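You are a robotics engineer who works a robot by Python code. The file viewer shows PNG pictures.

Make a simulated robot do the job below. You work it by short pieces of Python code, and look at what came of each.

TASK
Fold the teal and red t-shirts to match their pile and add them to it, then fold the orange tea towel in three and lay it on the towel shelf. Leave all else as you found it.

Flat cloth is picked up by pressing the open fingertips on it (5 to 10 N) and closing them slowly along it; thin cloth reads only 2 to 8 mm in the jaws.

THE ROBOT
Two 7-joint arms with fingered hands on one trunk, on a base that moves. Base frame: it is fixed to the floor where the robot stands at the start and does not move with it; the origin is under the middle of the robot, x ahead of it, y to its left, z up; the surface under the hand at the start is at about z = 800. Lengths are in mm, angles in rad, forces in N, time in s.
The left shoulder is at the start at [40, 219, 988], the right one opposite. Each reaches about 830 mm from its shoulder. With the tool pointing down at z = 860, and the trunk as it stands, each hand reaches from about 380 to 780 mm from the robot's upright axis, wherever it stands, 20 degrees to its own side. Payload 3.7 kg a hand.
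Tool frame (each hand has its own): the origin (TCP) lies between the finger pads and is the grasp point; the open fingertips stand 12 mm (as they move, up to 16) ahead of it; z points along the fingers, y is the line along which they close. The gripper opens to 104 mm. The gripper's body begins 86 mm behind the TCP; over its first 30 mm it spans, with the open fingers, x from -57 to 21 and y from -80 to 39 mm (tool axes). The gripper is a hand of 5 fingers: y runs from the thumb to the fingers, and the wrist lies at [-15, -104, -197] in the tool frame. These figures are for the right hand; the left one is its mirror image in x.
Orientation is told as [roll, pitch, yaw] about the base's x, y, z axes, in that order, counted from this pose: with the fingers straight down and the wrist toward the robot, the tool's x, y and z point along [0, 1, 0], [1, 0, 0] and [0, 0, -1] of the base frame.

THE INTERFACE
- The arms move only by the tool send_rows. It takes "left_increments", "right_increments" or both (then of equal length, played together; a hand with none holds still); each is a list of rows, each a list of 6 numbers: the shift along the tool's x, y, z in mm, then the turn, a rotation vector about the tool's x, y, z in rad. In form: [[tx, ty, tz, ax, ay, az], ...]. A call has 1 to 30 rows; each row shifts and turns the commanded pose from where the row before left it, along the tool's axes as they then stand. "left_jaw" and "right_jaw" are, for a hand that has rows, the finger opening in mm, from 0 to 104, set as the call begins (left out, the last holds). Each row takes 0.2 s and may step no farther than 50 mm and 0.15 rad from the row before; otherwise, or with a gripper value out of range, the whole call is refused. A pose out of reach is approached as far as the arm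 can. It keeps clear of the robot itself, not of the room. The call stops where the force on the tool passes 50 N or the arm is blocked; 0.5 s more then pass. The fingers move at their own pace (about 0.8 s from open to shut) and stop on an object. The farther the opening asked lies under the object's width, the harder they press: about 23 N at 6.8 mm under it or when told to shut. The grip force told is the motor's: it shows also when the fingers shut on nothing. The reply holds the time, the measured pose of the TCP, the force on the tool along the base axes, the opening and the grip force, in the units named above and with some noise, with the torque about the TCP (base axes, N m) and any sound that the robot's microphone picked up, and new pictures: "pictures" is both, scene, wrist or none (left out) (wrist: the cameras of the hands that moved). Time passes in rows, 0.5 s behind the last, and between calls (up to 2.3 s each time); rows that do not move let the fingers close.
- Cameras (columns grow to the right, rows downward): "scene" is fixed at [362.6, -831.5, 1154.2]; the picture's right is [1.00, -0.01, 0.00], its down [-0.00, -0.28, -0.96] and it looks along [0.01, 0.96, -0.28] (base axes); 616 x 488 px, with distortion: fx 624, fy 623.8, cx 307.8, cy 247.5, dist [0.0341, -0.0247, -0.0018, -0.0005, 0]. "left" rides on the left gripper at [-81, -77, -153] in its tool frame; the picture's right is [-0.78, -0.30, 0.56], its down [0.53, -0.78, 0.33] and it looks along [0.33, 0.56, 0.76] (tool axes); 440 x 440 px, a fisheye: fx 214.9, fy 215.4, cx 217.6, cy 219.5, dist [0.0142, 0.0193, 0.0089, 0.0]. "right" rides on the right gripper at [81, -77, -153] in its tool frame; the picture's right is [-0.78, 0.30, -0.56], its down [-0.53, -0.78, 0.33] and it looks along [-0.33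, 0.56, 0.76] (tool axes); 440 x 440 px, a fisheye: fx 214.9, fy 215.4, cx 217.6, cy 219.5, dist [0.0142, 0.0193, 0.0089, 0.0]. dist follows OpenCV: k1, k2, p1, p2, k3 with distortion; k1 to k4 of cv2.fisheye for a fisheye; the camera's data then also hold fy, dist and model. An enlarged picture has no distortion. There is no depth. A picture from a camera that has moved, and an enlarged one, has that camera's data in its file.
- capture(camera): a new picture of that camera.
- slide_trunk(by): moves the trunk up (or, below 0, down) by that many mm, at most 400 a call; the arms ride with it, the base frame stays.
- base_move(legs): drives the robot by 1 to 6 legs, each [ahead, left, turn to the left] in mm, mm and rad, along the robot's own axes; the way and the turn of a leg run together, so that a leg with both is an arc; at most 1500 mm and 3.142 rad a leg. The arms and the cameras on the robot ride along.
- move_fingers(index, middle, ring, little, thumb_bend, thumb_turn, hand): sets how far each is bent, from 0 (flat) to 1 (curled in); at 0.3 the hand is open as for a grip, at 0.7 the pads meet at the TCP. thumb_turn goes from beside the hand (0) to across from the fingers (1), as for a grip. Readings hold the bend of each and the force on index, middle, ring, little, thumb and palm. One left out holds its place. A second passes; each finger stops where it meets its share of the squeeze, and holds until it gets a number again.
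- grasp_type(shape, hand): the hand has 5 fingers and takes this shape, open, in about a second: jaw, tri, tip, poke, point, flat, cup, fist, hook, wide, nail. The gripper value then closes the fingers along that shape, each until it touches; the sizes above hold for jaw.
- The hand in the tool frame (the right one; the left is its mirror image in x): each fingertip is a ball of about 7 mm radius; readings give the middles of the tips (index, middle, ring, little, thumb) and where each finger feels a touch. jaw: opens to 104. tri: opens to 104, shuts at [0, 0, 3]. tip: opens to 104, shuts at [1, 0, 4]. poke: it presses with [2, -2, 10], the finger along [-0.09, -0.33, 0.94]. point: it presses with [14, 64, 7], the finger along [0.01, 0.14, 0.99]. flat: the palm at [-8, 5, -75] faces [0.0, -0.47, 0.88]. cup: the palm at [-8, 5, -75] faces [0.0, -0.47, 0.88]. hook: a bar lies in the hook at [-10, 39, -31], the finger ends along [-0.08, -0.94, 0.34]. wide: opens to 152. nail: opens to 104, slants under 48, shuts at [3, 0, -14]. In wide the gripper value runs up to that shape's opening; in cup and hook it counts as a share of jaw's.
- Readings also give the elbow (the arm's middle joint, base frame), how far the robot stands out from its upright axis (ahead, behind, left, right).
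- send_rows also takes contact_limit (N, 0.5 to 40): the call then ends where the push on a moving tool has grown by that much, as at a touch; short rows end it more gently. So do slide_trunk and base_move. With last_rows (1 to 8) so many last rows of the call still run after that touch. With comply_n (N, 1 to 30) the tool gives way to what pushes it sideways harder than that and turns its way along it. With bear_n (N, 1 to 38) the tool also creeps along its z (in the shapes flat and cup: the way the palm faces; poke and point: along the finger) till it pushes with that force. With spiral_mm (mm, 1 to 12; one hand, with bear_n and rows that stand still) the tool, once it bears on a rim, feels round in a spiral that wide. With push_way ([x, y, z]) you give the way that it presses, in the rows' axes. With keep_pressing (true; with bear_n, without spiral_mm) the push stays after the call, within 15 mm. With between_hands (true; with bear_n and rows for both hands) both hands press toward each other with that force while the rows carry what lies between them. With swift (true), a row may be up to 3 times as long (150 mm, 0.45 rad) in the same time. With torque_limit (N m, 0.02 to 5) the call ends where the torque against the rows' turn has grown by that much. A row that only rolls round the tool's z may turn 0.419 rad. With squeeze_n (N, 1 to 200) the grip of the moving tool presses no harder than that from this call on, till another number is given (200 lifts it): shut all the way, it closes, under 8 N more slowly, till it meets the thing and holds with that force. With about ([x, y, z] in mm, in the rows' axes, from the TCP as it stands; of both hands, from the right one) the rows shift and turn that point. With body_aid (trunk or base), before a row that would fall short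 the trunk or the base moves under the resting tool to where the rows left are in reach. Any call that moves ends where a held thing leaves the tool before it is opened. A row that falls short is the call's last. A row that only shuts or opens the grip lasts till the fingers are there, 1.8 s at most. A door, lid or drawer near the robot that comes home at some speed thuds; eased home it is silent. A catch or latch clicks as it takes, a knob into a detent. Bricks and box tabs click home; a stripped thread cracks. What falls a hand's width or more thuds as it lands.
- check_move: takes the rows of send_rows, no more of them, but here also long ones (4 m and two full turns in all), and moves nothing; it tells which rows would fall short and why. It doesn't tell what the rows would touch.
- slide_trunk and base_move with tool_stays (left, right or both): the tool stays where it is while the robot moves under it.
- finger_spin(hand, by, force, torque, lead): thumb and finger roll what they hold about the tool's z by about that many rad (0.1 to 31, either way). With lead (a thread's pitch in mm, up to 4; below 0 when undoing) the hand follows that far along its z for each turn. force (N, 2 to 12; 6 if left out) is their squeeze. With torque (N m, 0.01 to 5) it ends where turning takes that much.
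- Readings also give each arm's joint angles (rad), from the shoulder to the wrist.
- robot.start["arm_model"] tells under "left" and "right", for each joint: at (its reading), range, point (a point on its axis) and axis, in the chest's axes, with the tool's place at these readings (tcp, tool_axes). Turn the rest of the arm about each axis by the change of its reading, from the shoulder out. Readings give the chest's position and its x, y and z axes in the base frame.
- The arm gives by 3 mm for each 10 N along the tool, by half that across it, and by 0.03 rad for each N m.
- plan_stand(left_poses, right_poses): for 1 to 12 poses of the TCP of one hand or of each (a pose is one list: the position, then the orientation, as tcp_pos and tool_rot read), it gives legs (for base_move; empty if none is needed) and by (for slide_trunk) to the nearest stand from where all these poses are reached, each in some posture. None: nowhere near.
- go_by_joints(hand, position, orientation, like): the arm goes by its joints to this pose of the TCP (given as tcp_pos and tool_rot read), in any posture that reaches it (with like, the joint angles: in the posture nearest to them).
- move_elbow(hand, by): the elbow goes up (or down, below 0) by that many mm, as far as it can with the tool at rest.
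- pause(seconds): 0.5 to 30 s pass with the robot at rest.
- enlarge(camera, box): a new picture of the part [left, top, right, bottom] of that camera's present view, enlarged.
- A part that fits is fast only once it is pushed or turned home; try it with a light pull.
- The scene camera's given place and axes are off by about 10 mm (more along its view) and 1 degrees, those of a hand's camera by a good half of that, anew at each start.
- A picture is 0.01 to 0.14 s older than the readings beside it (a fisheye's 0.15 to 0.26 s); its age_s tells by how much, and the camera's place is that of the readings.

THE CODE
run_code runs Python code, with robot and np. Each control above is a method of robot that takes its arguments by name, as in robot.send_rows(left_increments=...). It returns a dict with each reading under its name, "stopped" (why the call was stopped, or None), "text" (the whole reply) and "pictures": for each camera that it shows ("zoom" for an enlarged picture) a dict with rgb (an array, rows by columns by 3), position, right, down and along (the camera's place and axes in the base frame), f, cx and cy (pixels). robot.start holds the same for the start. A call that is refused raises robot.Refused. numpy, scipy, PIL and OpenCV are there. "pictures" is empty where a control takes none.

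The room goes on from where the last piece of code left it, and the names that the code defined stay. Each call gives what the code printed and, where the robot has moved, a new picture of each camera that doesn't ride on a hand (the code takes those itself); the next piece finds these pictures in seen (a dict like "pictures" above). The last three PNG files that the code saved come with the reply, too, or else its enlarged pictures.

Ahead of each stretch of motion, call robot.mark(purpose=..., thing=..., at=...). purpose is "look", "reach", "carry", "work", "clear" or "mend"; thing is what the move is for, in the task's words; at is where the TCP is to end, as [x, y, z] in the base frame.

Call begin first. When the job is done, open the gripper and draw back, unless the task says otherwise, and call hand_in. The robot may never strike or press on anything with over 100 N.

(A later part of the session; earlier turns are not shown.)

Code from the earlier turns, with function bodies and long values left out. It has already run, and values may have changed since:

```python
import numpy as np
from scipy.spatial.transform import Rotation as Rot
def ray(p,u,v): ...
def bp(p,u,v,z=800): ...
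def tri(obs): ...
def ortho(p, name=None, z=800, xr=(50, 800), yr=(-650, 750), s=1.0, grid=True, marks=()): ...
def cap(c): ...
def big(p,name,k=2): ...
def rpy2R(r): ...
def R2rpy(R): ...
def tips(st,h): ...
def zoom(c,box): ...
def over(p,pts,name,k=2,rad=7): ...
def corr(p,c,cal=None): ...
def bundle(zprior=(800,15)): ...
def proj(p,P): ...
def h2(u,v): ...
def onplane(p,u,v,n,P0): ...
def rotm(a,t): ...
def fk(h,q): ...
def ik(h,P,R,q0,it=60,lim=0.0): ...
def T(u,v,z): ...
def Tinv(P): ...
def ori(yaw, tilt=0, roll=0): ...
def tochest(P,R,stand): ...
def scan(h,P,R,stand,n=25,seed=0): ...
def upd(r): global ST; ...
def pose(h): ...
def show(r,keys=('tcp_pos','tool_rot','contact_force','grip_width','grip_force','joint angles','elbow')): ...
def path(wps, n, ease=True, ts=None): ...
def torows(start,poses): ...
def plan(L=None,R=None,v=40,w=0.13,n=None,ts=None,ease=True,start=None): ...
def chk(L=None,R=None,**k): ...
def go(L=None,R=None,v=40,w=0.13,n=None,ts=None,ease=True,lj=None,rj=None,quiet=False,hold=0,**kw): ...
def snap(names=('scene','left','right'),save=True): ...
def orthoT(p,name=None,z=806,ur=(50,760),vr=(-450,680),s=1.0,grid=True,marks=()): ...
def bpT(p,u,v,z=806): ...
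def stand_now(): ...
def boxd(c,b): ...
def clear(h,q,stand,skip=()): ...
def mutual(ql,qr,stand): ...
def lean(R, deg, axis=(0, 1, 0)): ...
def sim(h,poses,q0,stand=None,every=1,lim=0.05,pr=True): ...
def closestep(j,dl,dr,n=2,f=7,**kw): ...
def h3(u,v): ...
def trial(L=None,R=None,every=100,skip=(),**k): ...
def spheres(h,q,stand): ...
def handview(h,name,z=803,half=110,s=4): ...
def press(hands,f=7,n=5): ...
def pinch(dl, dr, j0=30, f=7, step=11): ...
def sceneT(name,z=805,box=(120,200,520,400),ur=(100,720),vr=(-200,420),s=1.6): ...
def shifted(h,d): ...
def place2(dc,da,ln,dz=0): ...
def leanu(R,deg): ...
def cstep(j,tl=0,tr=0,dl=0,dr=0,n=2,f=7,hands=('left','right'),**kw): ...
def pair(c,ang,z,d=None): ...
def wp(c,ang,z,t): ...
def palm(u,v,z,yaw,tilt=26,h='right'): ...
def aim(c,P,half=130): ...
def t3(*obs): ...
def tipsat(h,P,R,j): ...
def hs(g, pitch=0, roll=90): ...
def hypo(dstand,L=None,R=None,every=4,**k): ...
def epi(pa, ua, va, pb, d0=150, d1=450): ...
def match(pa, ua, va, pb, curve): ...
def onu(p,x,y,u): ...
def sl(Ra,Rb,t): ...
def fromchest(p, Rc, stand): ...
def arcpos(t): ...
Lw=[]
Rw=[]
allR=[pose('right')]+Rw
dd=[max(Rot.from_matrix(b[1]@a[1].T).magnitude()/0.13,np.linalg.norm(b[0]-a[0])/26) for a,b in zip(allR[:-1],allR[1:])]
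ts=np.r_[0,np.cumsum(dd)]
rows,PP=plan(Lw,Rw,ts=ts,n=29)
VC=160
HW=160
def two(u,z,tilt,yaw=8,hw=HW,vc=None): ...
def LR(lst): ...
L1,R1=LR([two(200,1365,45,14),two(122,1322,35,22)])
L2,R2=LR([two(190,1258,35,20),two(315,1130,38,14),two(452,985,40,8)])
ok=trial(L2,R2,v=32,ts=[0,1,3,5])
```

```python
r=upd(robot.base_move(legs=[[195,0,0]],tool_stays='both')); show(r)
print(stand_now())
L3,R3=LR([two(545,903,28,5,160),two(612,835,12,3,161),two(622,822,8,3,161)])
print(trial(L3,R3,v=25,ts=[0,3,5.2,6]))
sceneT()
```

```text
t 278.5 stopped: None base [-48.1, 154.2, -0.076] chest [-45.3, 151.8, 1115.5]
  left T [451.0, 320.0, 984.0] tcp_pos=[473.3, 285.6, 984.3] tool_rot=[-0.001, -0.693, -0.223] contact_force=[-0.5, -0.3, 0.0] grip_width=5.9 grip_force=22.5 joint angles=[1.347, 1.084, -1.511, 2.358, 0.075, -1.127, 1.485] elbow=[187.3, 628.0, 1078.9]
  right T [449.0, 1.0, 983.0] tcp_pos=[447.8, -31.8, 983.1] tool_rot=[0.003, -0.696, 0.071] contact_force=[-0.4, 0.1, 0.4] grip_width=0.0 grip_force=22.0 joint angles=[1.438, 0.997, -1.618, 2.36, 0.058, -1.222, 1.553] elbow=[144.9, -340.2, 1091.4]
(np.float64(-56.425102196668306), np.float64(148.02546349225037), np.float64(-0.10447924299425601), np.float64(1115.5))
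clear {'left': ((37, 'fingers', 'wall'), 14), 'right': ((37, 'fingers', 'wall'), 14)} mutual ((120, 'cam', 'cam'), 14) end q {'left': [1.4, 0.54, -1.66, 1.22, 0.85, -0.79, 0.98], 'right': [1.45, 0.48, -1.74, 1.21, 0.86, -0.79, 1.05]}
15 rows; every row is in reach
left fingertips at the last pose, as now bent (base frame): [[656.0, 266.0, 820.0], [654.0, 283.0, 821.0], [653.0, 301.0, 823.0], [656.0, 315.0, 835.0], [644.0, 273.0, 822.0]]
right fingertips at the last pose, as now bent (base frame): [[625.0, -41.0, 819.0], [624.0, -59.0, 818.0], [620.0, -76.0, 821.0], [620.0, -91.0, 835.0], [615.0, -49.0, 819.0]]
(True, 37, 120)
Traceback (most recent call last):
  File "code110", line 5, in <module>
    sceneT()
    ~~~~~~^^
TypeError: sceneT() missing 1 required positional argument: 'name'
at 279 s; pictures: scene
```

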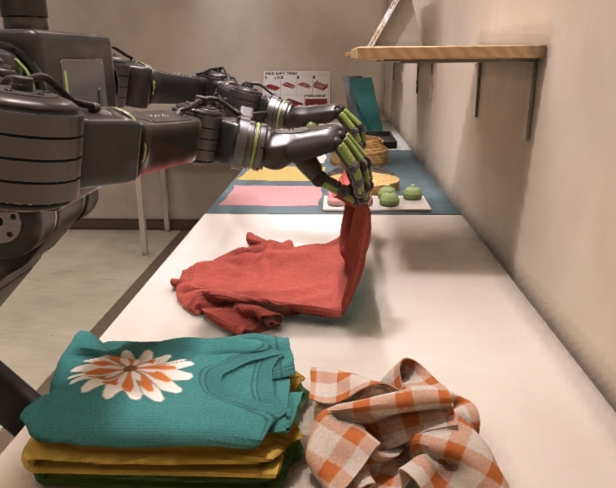

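```python
L3,R3=LR([two(542,903,28,5,160),two(607,836,12,3,162),two(616,821,6,3,162)])
ok=trial(L3,R3,v=25,ts=[0,3,5.2,6]); print(ok)
if ok[0] and ok[1]>25:
    robot.mark(purpose='carry',thing='red t-shirt',at=R3[-1][0].tolist())
    r=go(L3,R3,v=25,ts=[0,3,5.2,6])
    S=snap(save=False); big(corr(zoom('scene',(130,130,530,400)),'scene'),'s.png')
    big(aim('left',pose('left')[0],90),'l.png'); big(aim('right',pose('right')[0],90),'r.png')
```

```text
clear {'left': ((41, 'fingers', 'wall'), 13), 'right': ((41, 'fingers', 'wall'), 13)} mutual ((122, 'cam', 'cam'), 12) end q {'left': [1.41, 0.54, -1.66, 1.23, 0.9, -0.82, 0.95], 'right': [1.45, 0.48, -1.75, 1.21, 0.91, -0.81, 1.02]}
14 rows; every row is in reach
left fingertips at the last pose, as now bent (base frame): [[650.0, 267.0, 818.0], [648.0, 285.0, 820.0], [648.0, 302.0, 822.0], [650.0, 317.0, 834.0], [638.0, 275.0, 821.0]]
right fingertips at the last pose, as now bent (base frame): [[618.0, -42.0, 818.0], [618.0, -60.0, 817.0], [614.0, -77.0, 820.0], [615.0, -92.0, 834.0], [609.0, -50.0, 818.0]]
(True, 41, 122)
t 281.9 stopped: None base [-48.3, 154.2, -0.076] chest [-44.0, 151.7, 1114.7]
  left T [617.0, 323.0, 821.0] tcp_pos=[639.4, 275.9, 821.3] tool_rot=[0.001, -0.104, -0.131] contact_force=[0.2, -0.8, 0.5] grip_width=5.9 grip_force=21.8 joint angles=[1.414, 0.536, -1.658, 1.229, 0.899, -0.826, 0.939] elbow=[297.8, 493.3, 1067.7]
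  right T [617.0, -1.0, 822.0] tcp_pos=[615.5, -46.6, 822.1] tool_rot=[0.003, -0.105, -0.024] contact_force=[-0.2, -0.3, 0.0] grip_width=0.0 grip_force=21.9 joint angles=[1.457, 0.492, -1.738, 1.229, 0.902, -0.819, 1.028] elbow=[252.1, -222.3, 1082.4]
   left joints allow a turn about the tool's z of: [1.222, -1.396] | right joints allow a turn about the tool's z of: [1.396, -0.349]
at 282 s; pictures: scene, s.png, l.png, r.png
```

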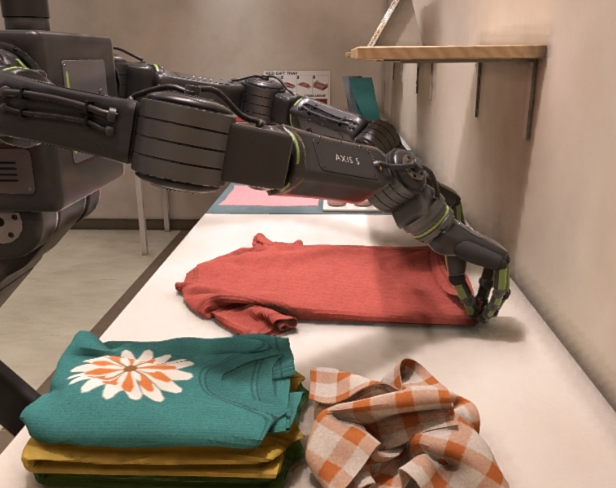

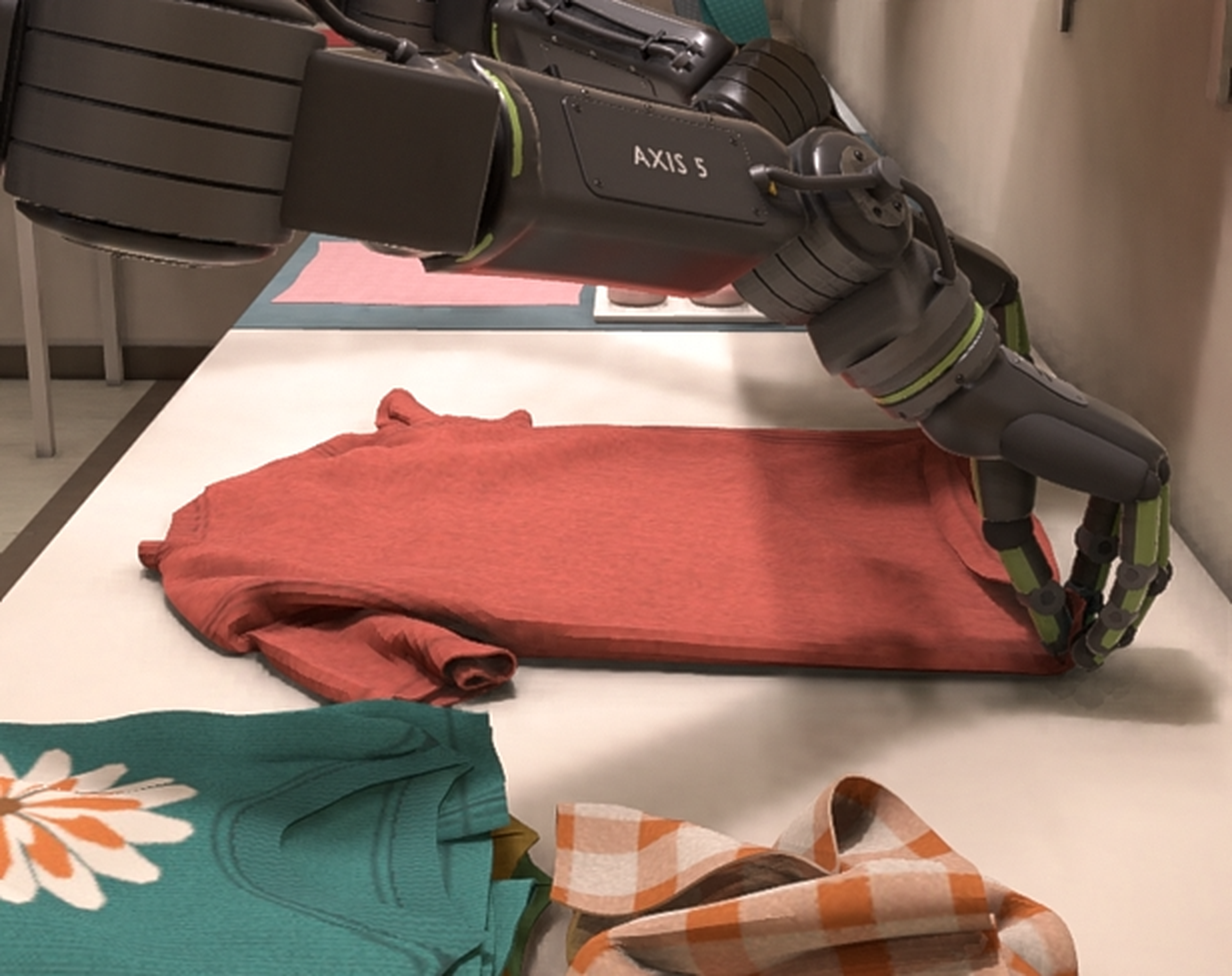

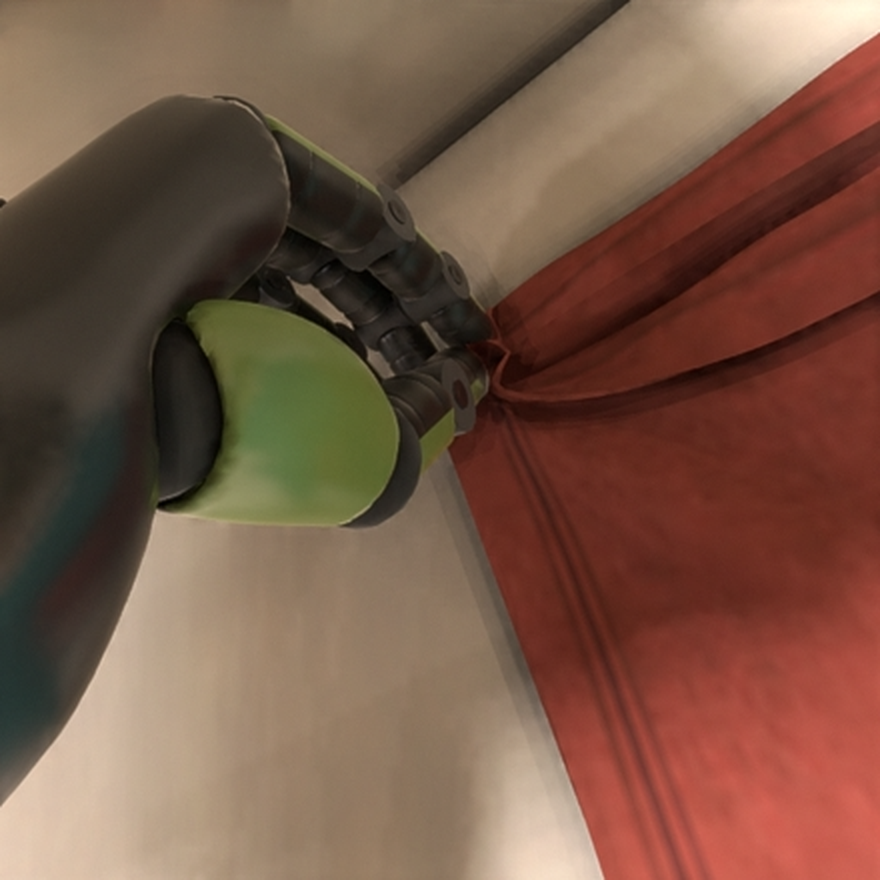

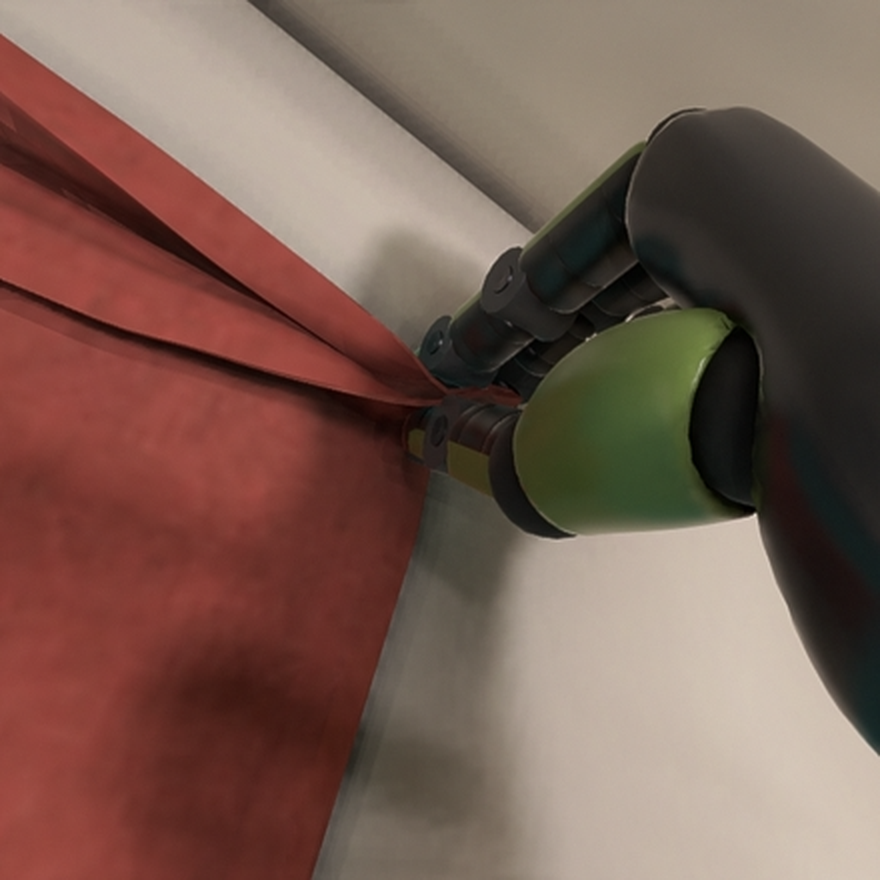

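```python
L3,R3=LR([two(617,823,3,3,168)])
r=go(L3,R3,n=2,quiet=True); show(r)
robot.mark(purpose='clear',thing='red t-shirt',at=T(640,-8,870).tolist())
L4,R4=LR([two(640,822,3,3,168),two(651,823,5,3,168),two(645,862,10,3,168)])
ok=trial(L4,R4,n=7,ts=[0,2,3,5]); print(ok)
if ok[0]:
    r=go(L4,R4,n=7,ts=[0,2,3,5],lj=26,rj=26)
    big(corr(zoom('scene',(130,130,530,400)),'scene'),'s.png')
    big(aim('left',T(620,260,805),130),'l.png'); big(aim('right',T(620,60,805),130),'r.png')
```

```text
t 283.0 stopped: None base [-48.3, 154.2, -0.076] chest [-43.9, 151.8, 1114.7]
  left T [617.0, 325.0, 822.0] tcp_pos=[639.0, 278.8, 822.3] tool_rot=[-0.003, -0.054, -0.123] contact_force=[0.1, -0.4, -0.3] grip_width=5.9 grip_force=21.8 joint angles=[1.424, 0.527, -1.649, 1.19, 0.984, -0.85, 0.869] elbow=[300.7, 491.6, 1071.7]
  right T [617.0, -11.0, 821.0] tcp_pos=[614.2, -56.4, 821.2] tool_rot=[-0.005, -0.052, -0.023] contact_force=[0.3, 1.5, -0.7] grip_width=0.0 grip_force=21.7 joint angles=[1.468, 0.483, -1.733, 1.183, 0.998, -0.84, 0.932] elbow=[254.6, -216.9, 1082.0]
   left joints allow a turn about the tool's z of: [1.047, -1.396] | right joints allow a turn about the tool's z of: [1.222, -1.047]
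clear {'left': ((5, 'fingers', 'wall'), 3), 'right': ((5, 'fingers', 'wall'), 3)} mutual ((133, 'cam', 'cam'), 0) end q {'left': [1.46, 0.53, -1.64, 1.17, 0.92, -0.8, 0.89], 'right': [1.5, 0.47, -1.72, 1.16, 0.93, -0.78, 0.97]}
7 rows; every row is in reach
left fingertips at the last pose, as now bent (base frame): [[679.0, 273.0, 860.0], [676.0, 290.0, 862.0], [676.0, 308.0, 863.0], [678.0, 322.0, 876.0], [667.0, 281.0, 862.0]]
right fingertips at the last pose, as now bent (base frame): [[647.0, -48.0, 860.0], [646.0, -66.0, 859.0], [642.0, -83.0, 862.0], [641.0, -98.0, 875.0], [637.0, -56.0, 859.0]]
(True, 5, 133)
t 285.8 stopped: None base [-48.3, 154.2, -0.076] chest [-45.1, 152.4, 1113.5]
  left T [645.0, 331.0, 863.0] tcp_pos=[667.9, 281.8, 862.9] tool_rot=[0.005, -0.175, -0.126] contact_force=[0.7, 0.0, 0.1] grip_width=26.4 grip_force=0.0 joint angles=[1.475, 0.531, -1.649, 1.182, 0.916, -0.803, 0.902] elbow=[300.3, 489.5, 1085.1]
  right T [644.0, -8.0, 862.0] tcp_pos=[641.9, -55.3, 862.2] tool_rot=[0.002, -0.177, -0.022] contact_force=[1.5, -0.3, 0.6] grip_width=28.1 grip_force=0.0 joint angles=[1.513, 0.482, -1.723, 1.18, 0.922, -0.794, 0.983] elbow=[255.9, -216.1, 1093.3]
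   left joints allow a turn about the tool's z of: [0.349, -1.396] | right joints allow a turn about the tool's z of: [1.222, -0.349]
at 286 s; pictures: scene, s.png, l.png, r.png
```

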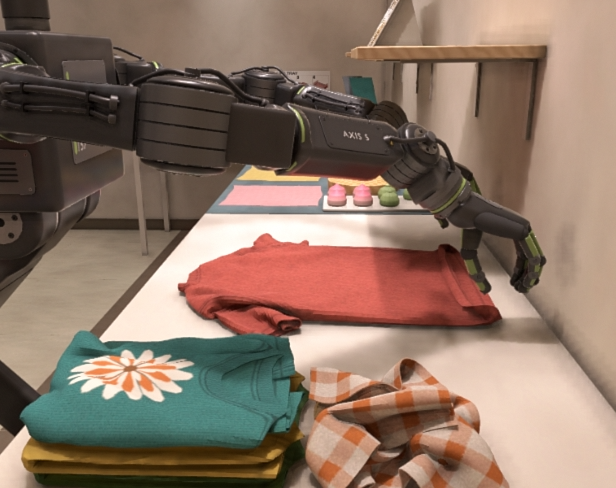

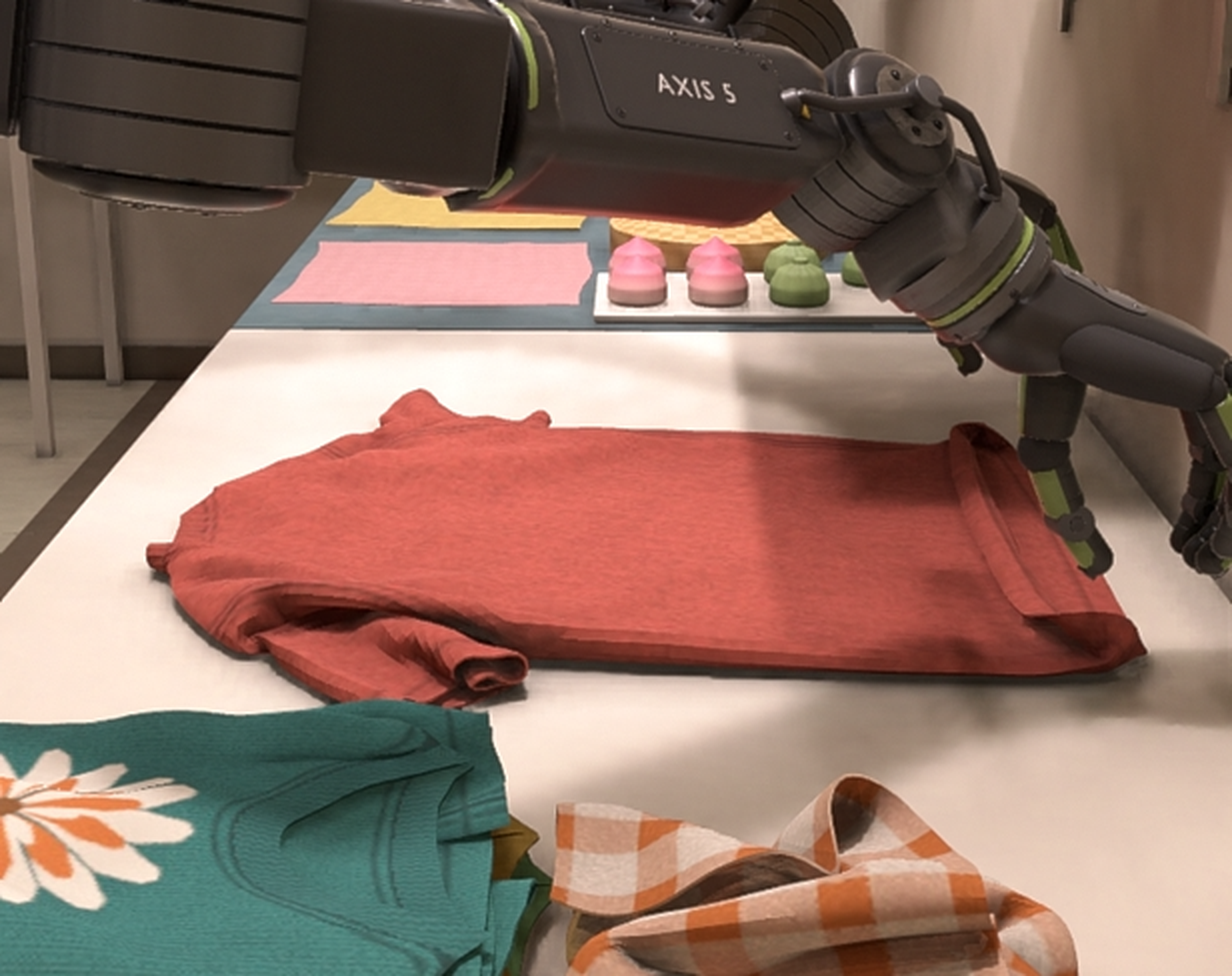

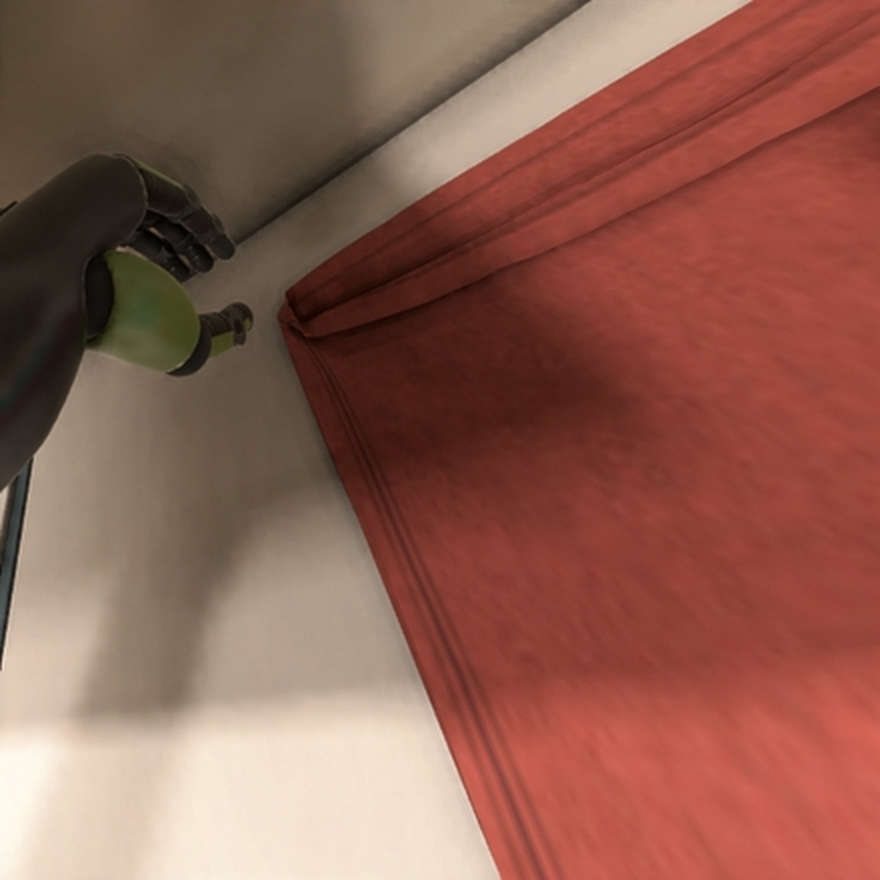

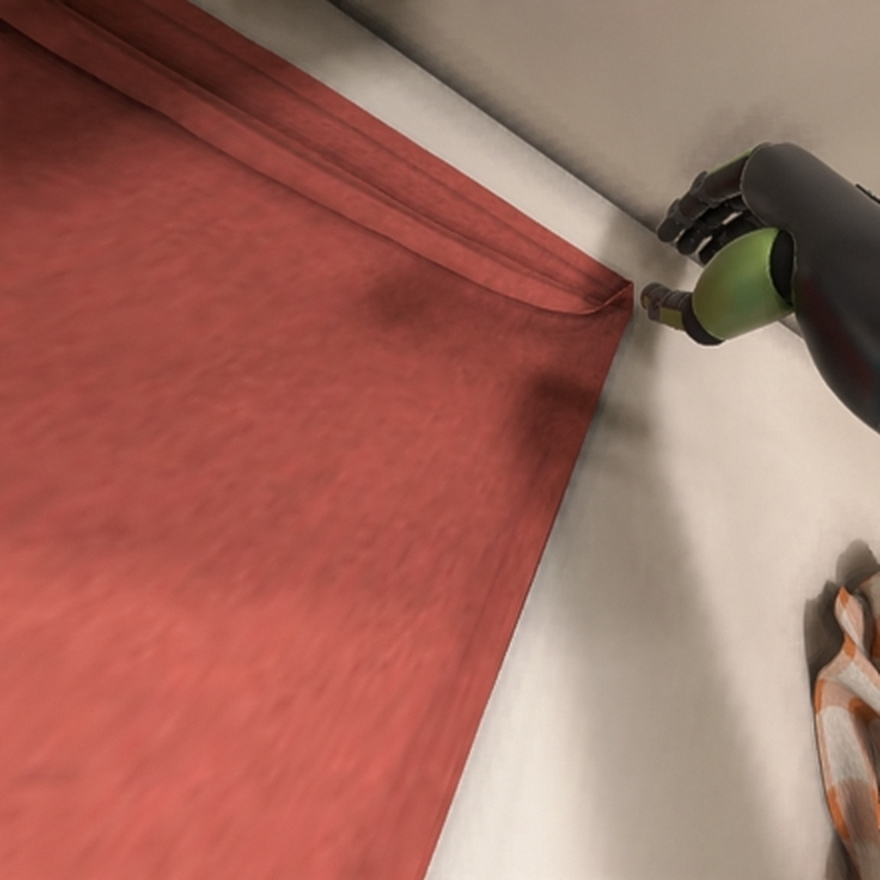

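```python
Wl=corr(zoom('left',(0,0,440,440)),'left'); Wr=corr(zoom('right',(0,0,440,440)),'right')
orthoT(Wl,'l.png',z=808,ur=(400,700),vr=(-50,380),s=2.5); orthoT(Wr,'r.png',z=808,ur=(400,700),vr=(-50,380),s=2.5)
p=sceneT('s.png',z=808,ur=(100,720),vr=(-200,480),s=1.5)
```

```text
at 286 s; pictures: l.png, r.png, s.png
```

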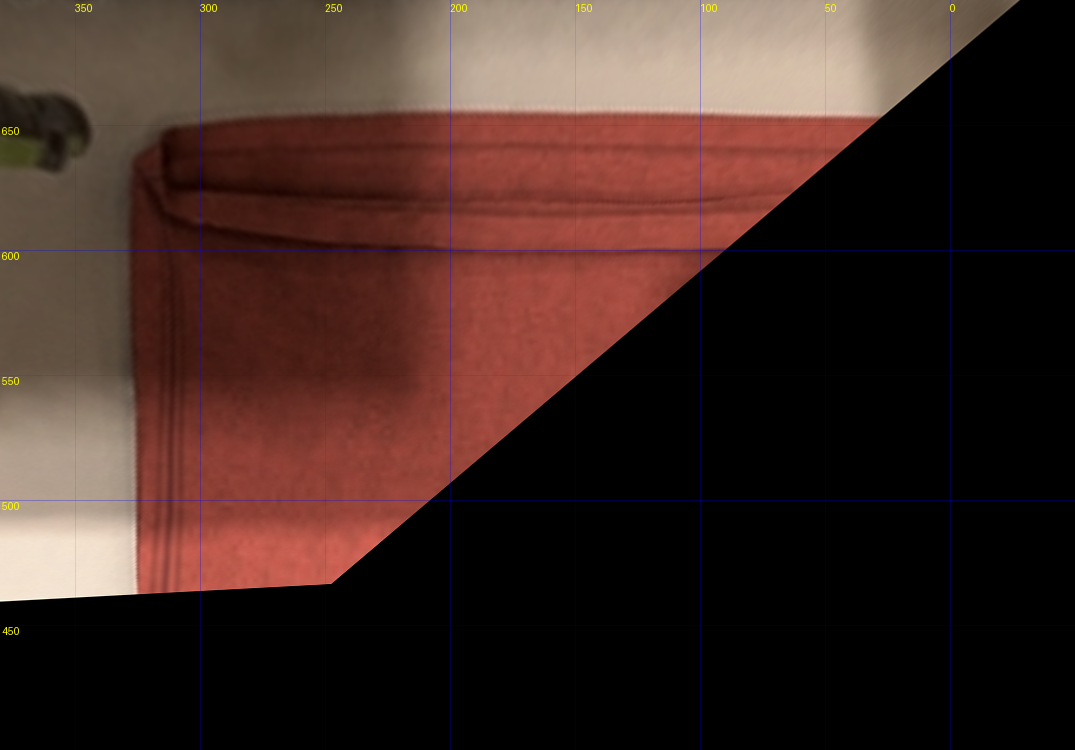

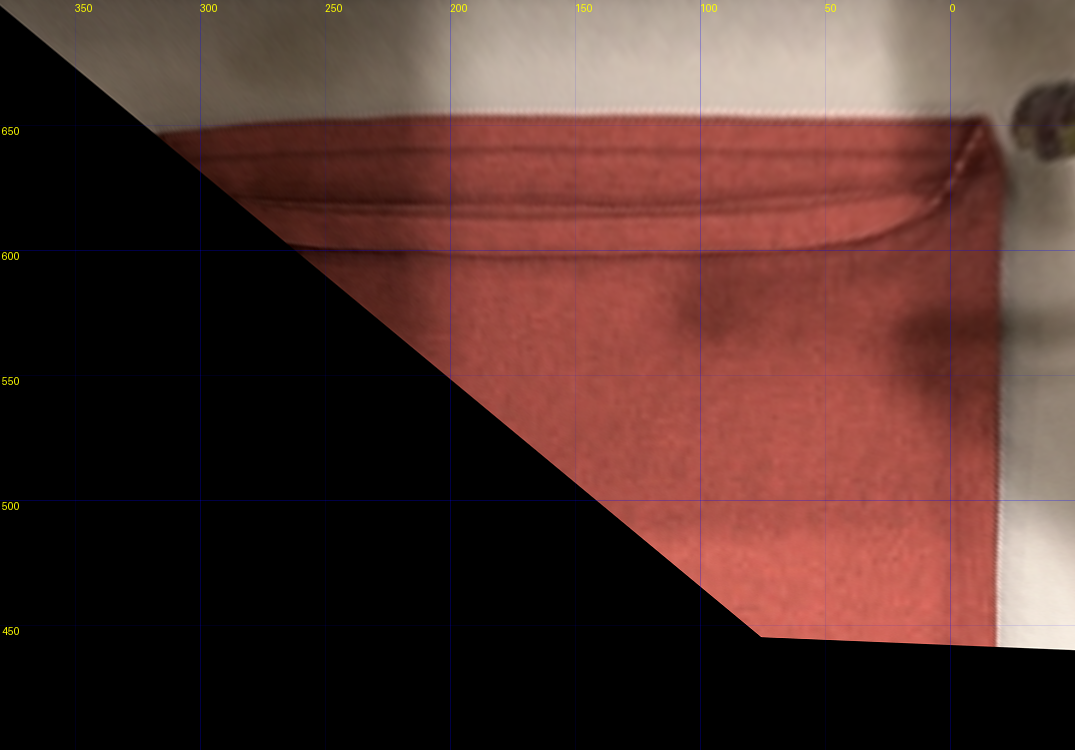

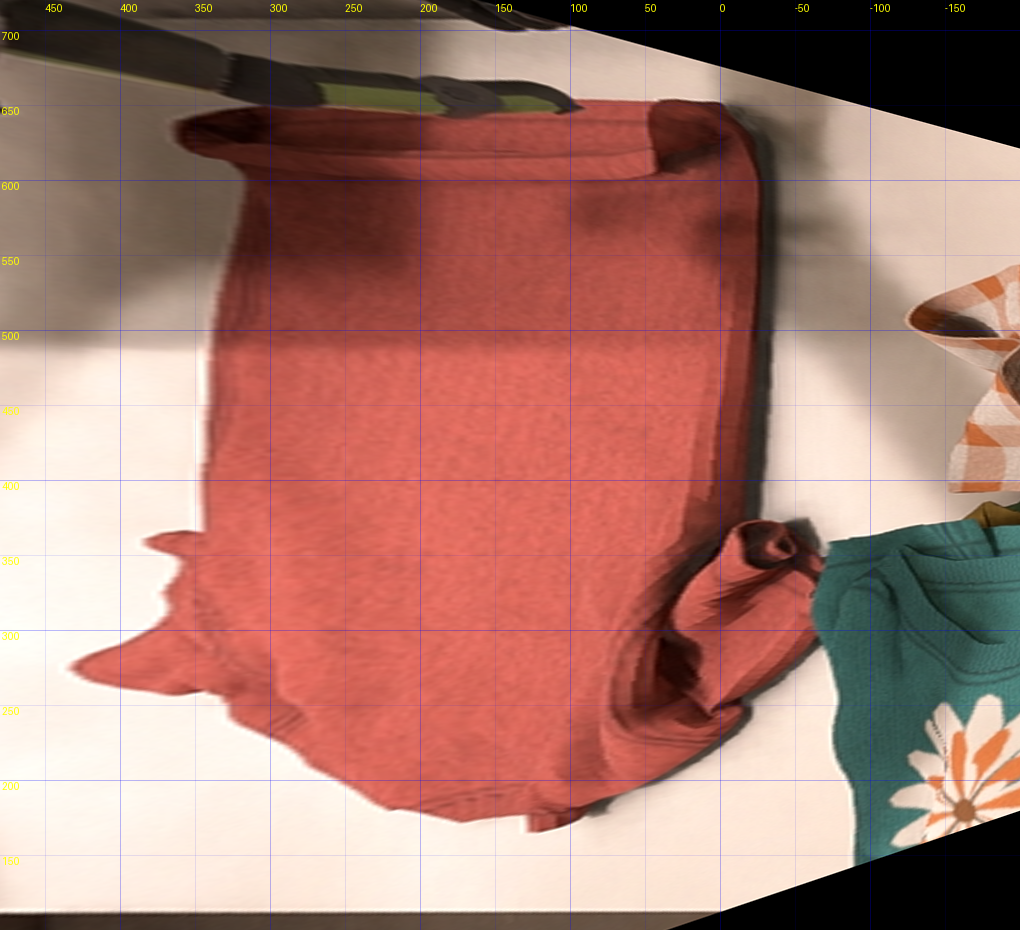

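```python
robot.mark(purpose='work',thing='red t-shirt',at=T(655,55,818).tolist())
def t2(u,z,tilt=8,hw=102): return two(u,z,tilt,12,hw,vc=156)
L4,R4=LR([t2(600,852,hw=125),t2(580,826),t2(590,817.5),t2(652,817.5),t2(650,850)])
ok=trial(L4,R4,n=16,ts=[0,2.5,4,5,9.5,11.5]); print(ok)
if ok[0] and ok[2]>15:
    r=go(L4,R4,n=16,ts=[0,2.5,4,5,9.5,11.5],lj=4,rj=4)
    big(corr(zoom('scene',(130,130,530,400)),'scene'),'s.png')
    Wl=corr(zoom('left',(0,0,440,440)),'left'); Wr=corr(zoom('right',(0,0,440,440)),'right')
    orthoT(Wl,'l.png',z=808,ur=(450,720),vr=(-50,380),s=2.5); orthoT(Wr,'r.png',z=808,ur=(450,720),vr=(-50,380),s=2.5)
```

```text
clear {'left': ((4, 'fingers', 'wall'), 12), 'right': ((4, 'fingers', 'wall'), 12)} mutual ((36, 'cam', 'cam'), 5) end q {'left': [1.46, 0.36, -1.66, 1.01, 1.07, -0.73, 0.69], 'right': [1.49, 0.32, -1.73, 0.99, 1.1, -0.71, 0.73]}
16 rows; every row is in reach
left fingertips at the last pose, as now bent (base frame): [[684.0, 196.0, 848.0], [689.0, 212.0, 848.0], [694.0, 229.0, 852.0], [699.0, 243.0, 865.0], [647.0, 213.0, 844.0]]
right fingertips at the last pose, as now bent (base frame): [[672.0, 15.0, 850.0], [674.0, -2.0, 850.0], [677.0, -18.0, 854.0], [680.0, -34.0, 866.0], [633.0, 3.0, 845.0]]
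(True, 4, 36)
t 289.5 stopped: None base [-48.3, 154.2, -0.076] chest [-44.8, 151.3, 1115.7]
  left T [650.0, 256.0, 849.0] tcp_pos=[667.4, 207.6, 849.3] tool_rot=[0.002, -0.141, -0.285] contact_force=[0.0, -0.3, 0.1] grip_width=5.5 grip_force=0.0 joint angles=[1.443, 0.361, -1.625, 1.025, 1.038, -0.749, 0.698] elbow=[315.5, 440.1, 1074.4]
  right T [649.0, 54.0, 852.0] tcp_pos=[651.7, 6.0, 851.7] tool_rot=[0.002, -0.139, 0.131] contact_force=[0.2, 0.2, 0.1] grip_width=3.5 grip_force=0.1 joint angles=[1.477, 0.333, -1.688, 1.018, 1.061, -0.738, 0.749] elbow=[275.5, -177.8, 1085.7]
   left joints allow a turn about the tool's z of: [0.698, -1.222] | right joints allow a turn about the tool's z of: [1.047, -0.698]
at 289 s; pictures: scene, s.png, l.png, r.png
```

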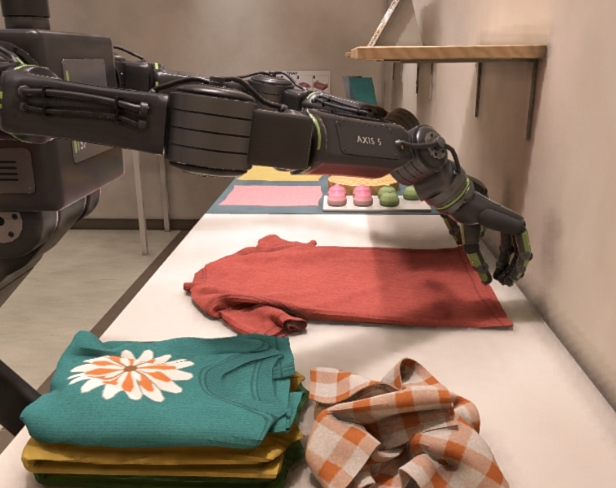

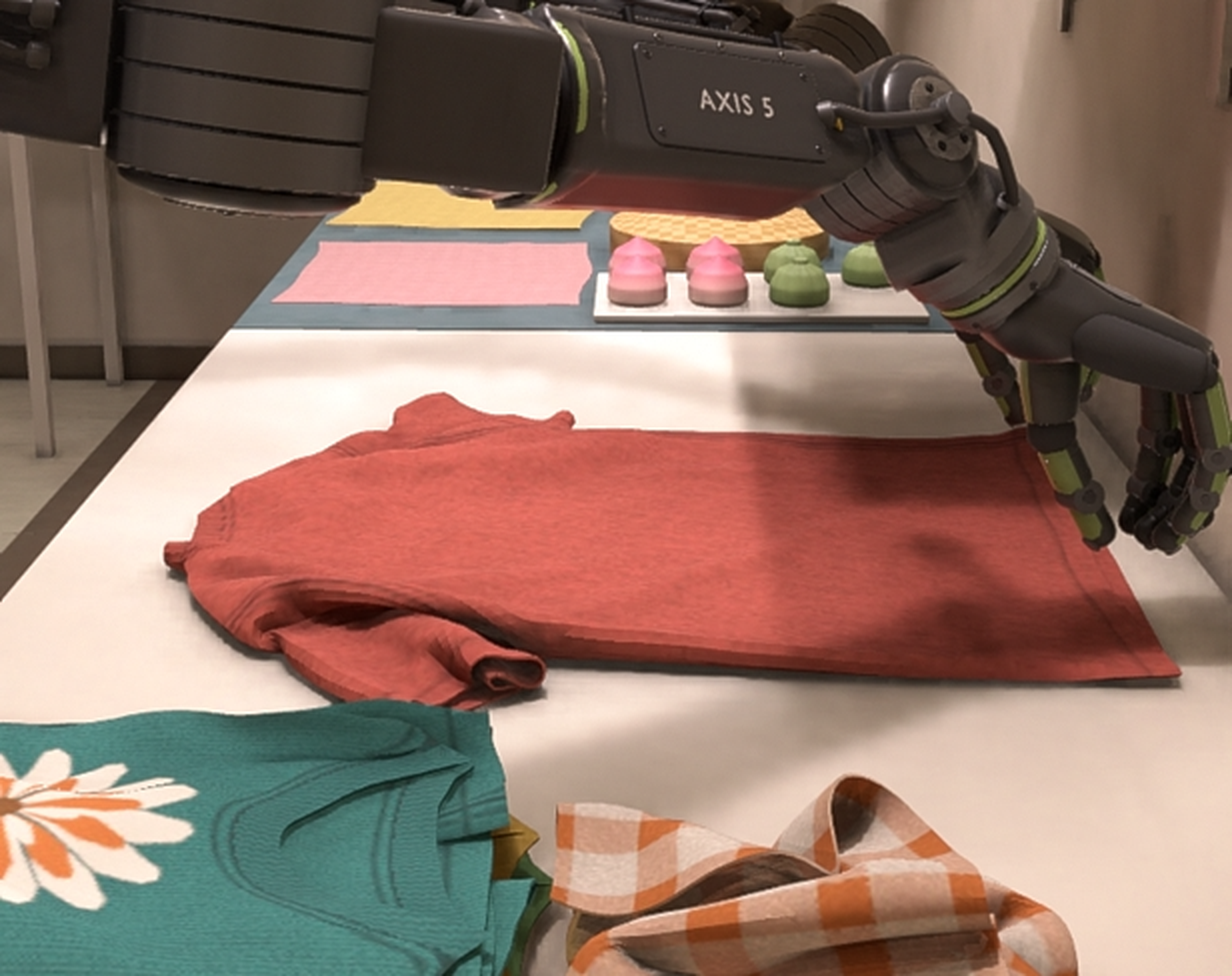

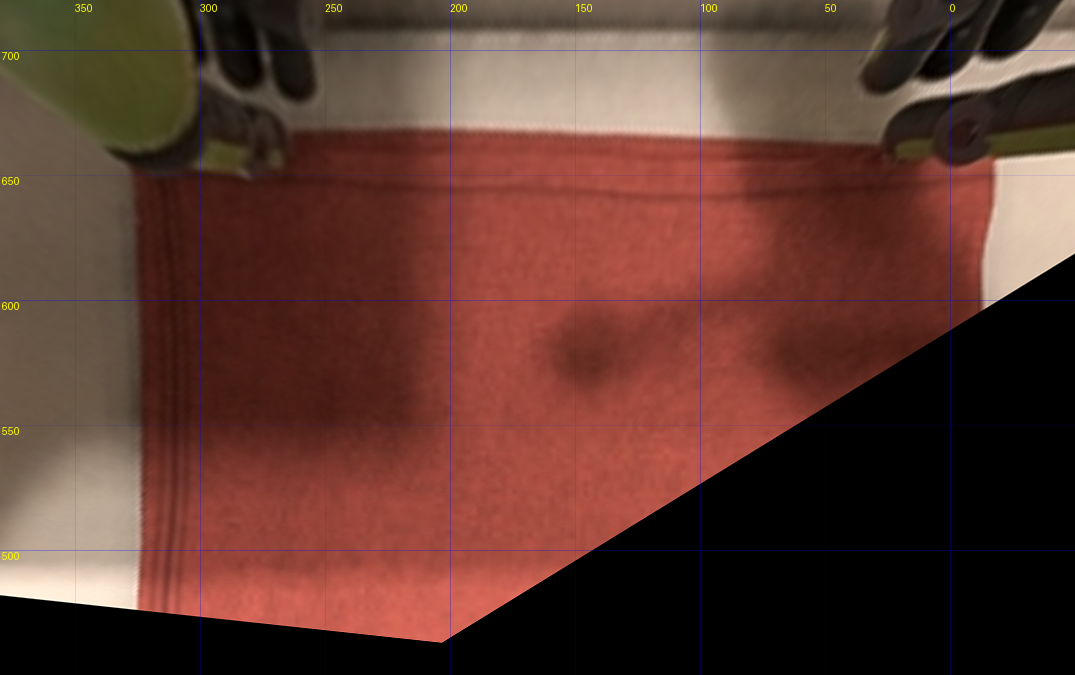

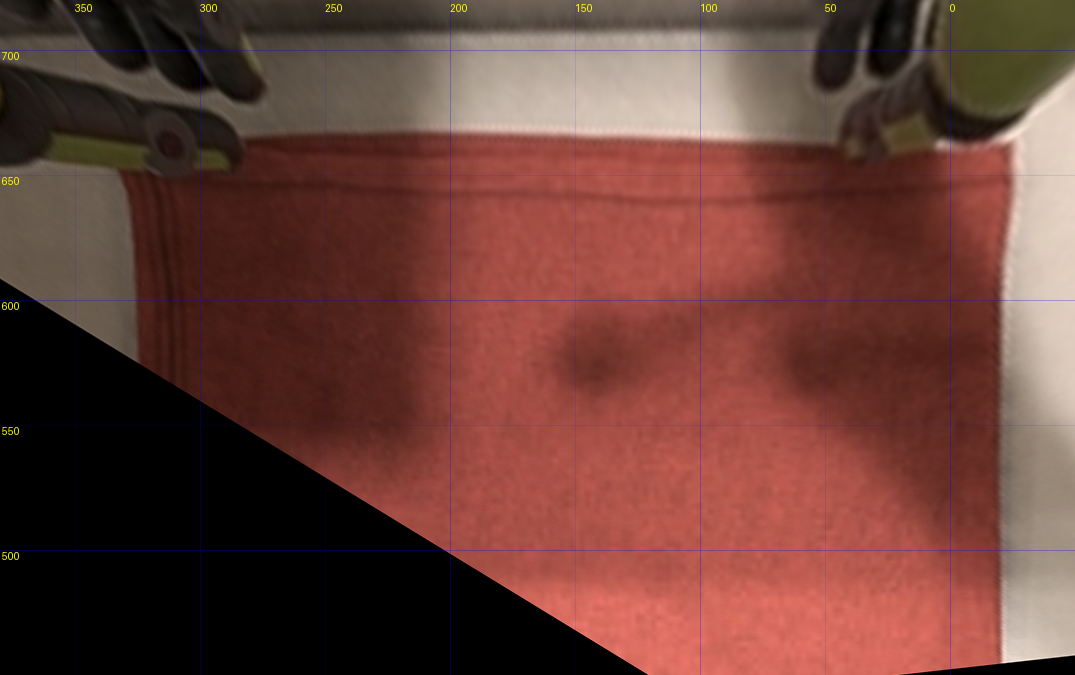

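```python
Lw=[(T(560,300,895),ori(-25,10)),(T(305,395,925),ori(-70,0))]
Rw=[(T(560,15,895),ori(25,10)),(T(305,-65,925),ori(70,0))]
ok=trial(Lw,Rw,ts=[0,1.2,4],v=42); print(ok)
if ok[0] and ok[2]>15:
    robot.mark(purpose='reach',thing='red t-shirt',at=Lw[-1][0].tolist())
    r=go(Lw,Rw,ts=[0,1.2,4],v=42,lj=44,rj=44)
    S=snap(save=False)
    Al=aim('left',T(290,330,810),140); Ar=aim('right',T(290,0,810),140); As=corr(zoom('scene',(160,210,340,352)),'scene')
    big(As,'s.png'); big(Al,'l.png'); big(Ar,'r.png')
```

```text
clear {'left': ((4, 'wrist', 'shelf'), 4), 'right': ((12, 'fingers', 'wall'), 0)} mutual ((43, 'cam', 'cam'), 0) end q {'left': [1.59, 1.42, -1.57, 2.14, 1.93, -1.03, -0.59], 'right': [1.67, 1.33, -1.67, 2.19, 1.86, -0.97, -0.46]}
13 rows; every row is in reach
left fingertips at the last pose, as now bent (base frame): [[329.0, 361.0, 922.0], [346.0, 366.0, 922.0], [362.0, 370.0, 925.0], [377.0, 372.0, 937.0], [330.0, 381.0, 923.0]]
right fingertips at the last pose, as now bent (base frame): [[299.0, -78.0, 921.0], [315.0, -85.0, 921.0], [330.0, -91.0, 924.0], [345.0, -95.0, 937.0], [297.0, -98.0, 922.0]]
(True, 4, 43)
t 293.3 stopped: None base [-48.3, 154.2, -0.076] chest [-47.4, 153.0, 1118.7]
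  left T [304.0, 398.0, 925.0] tcp_pos=[332.3, 374.0, 925.2] tool_rot=[-0.007, -0.001, -1.293] contact_force=[0.9, 0.8, 0.7] grip_width=44.2 grip_force=0.0 joint angles=[1.52, 1.415, -1.499, 2.138, 1.923, -1.035, -0.59] elbow=[96.8, 674.5, 1116.9]
  right T [306.0, -66.0, 925.0] tcp_pos=[300.5, -88.7, 925.4] tool_rot=[0.002, 0.0, 1.149] contact_force=[-0.1, 0.3, -0.1] grip_width=42.5 grip_force=0.0 joint angles=[1.609, 1.337, -1.597, 2.178, 1.857, -0.984, -0.463] elbow=[46.6, -380.1, 1124.2]
   left joints allow a turn about the tool's z of: [2.967, -1.047] | right joints allow a turn about the tool's z of: [0.873, -3.142]
at 293 s; pictures: scene, s.png, l.png, r.png
```

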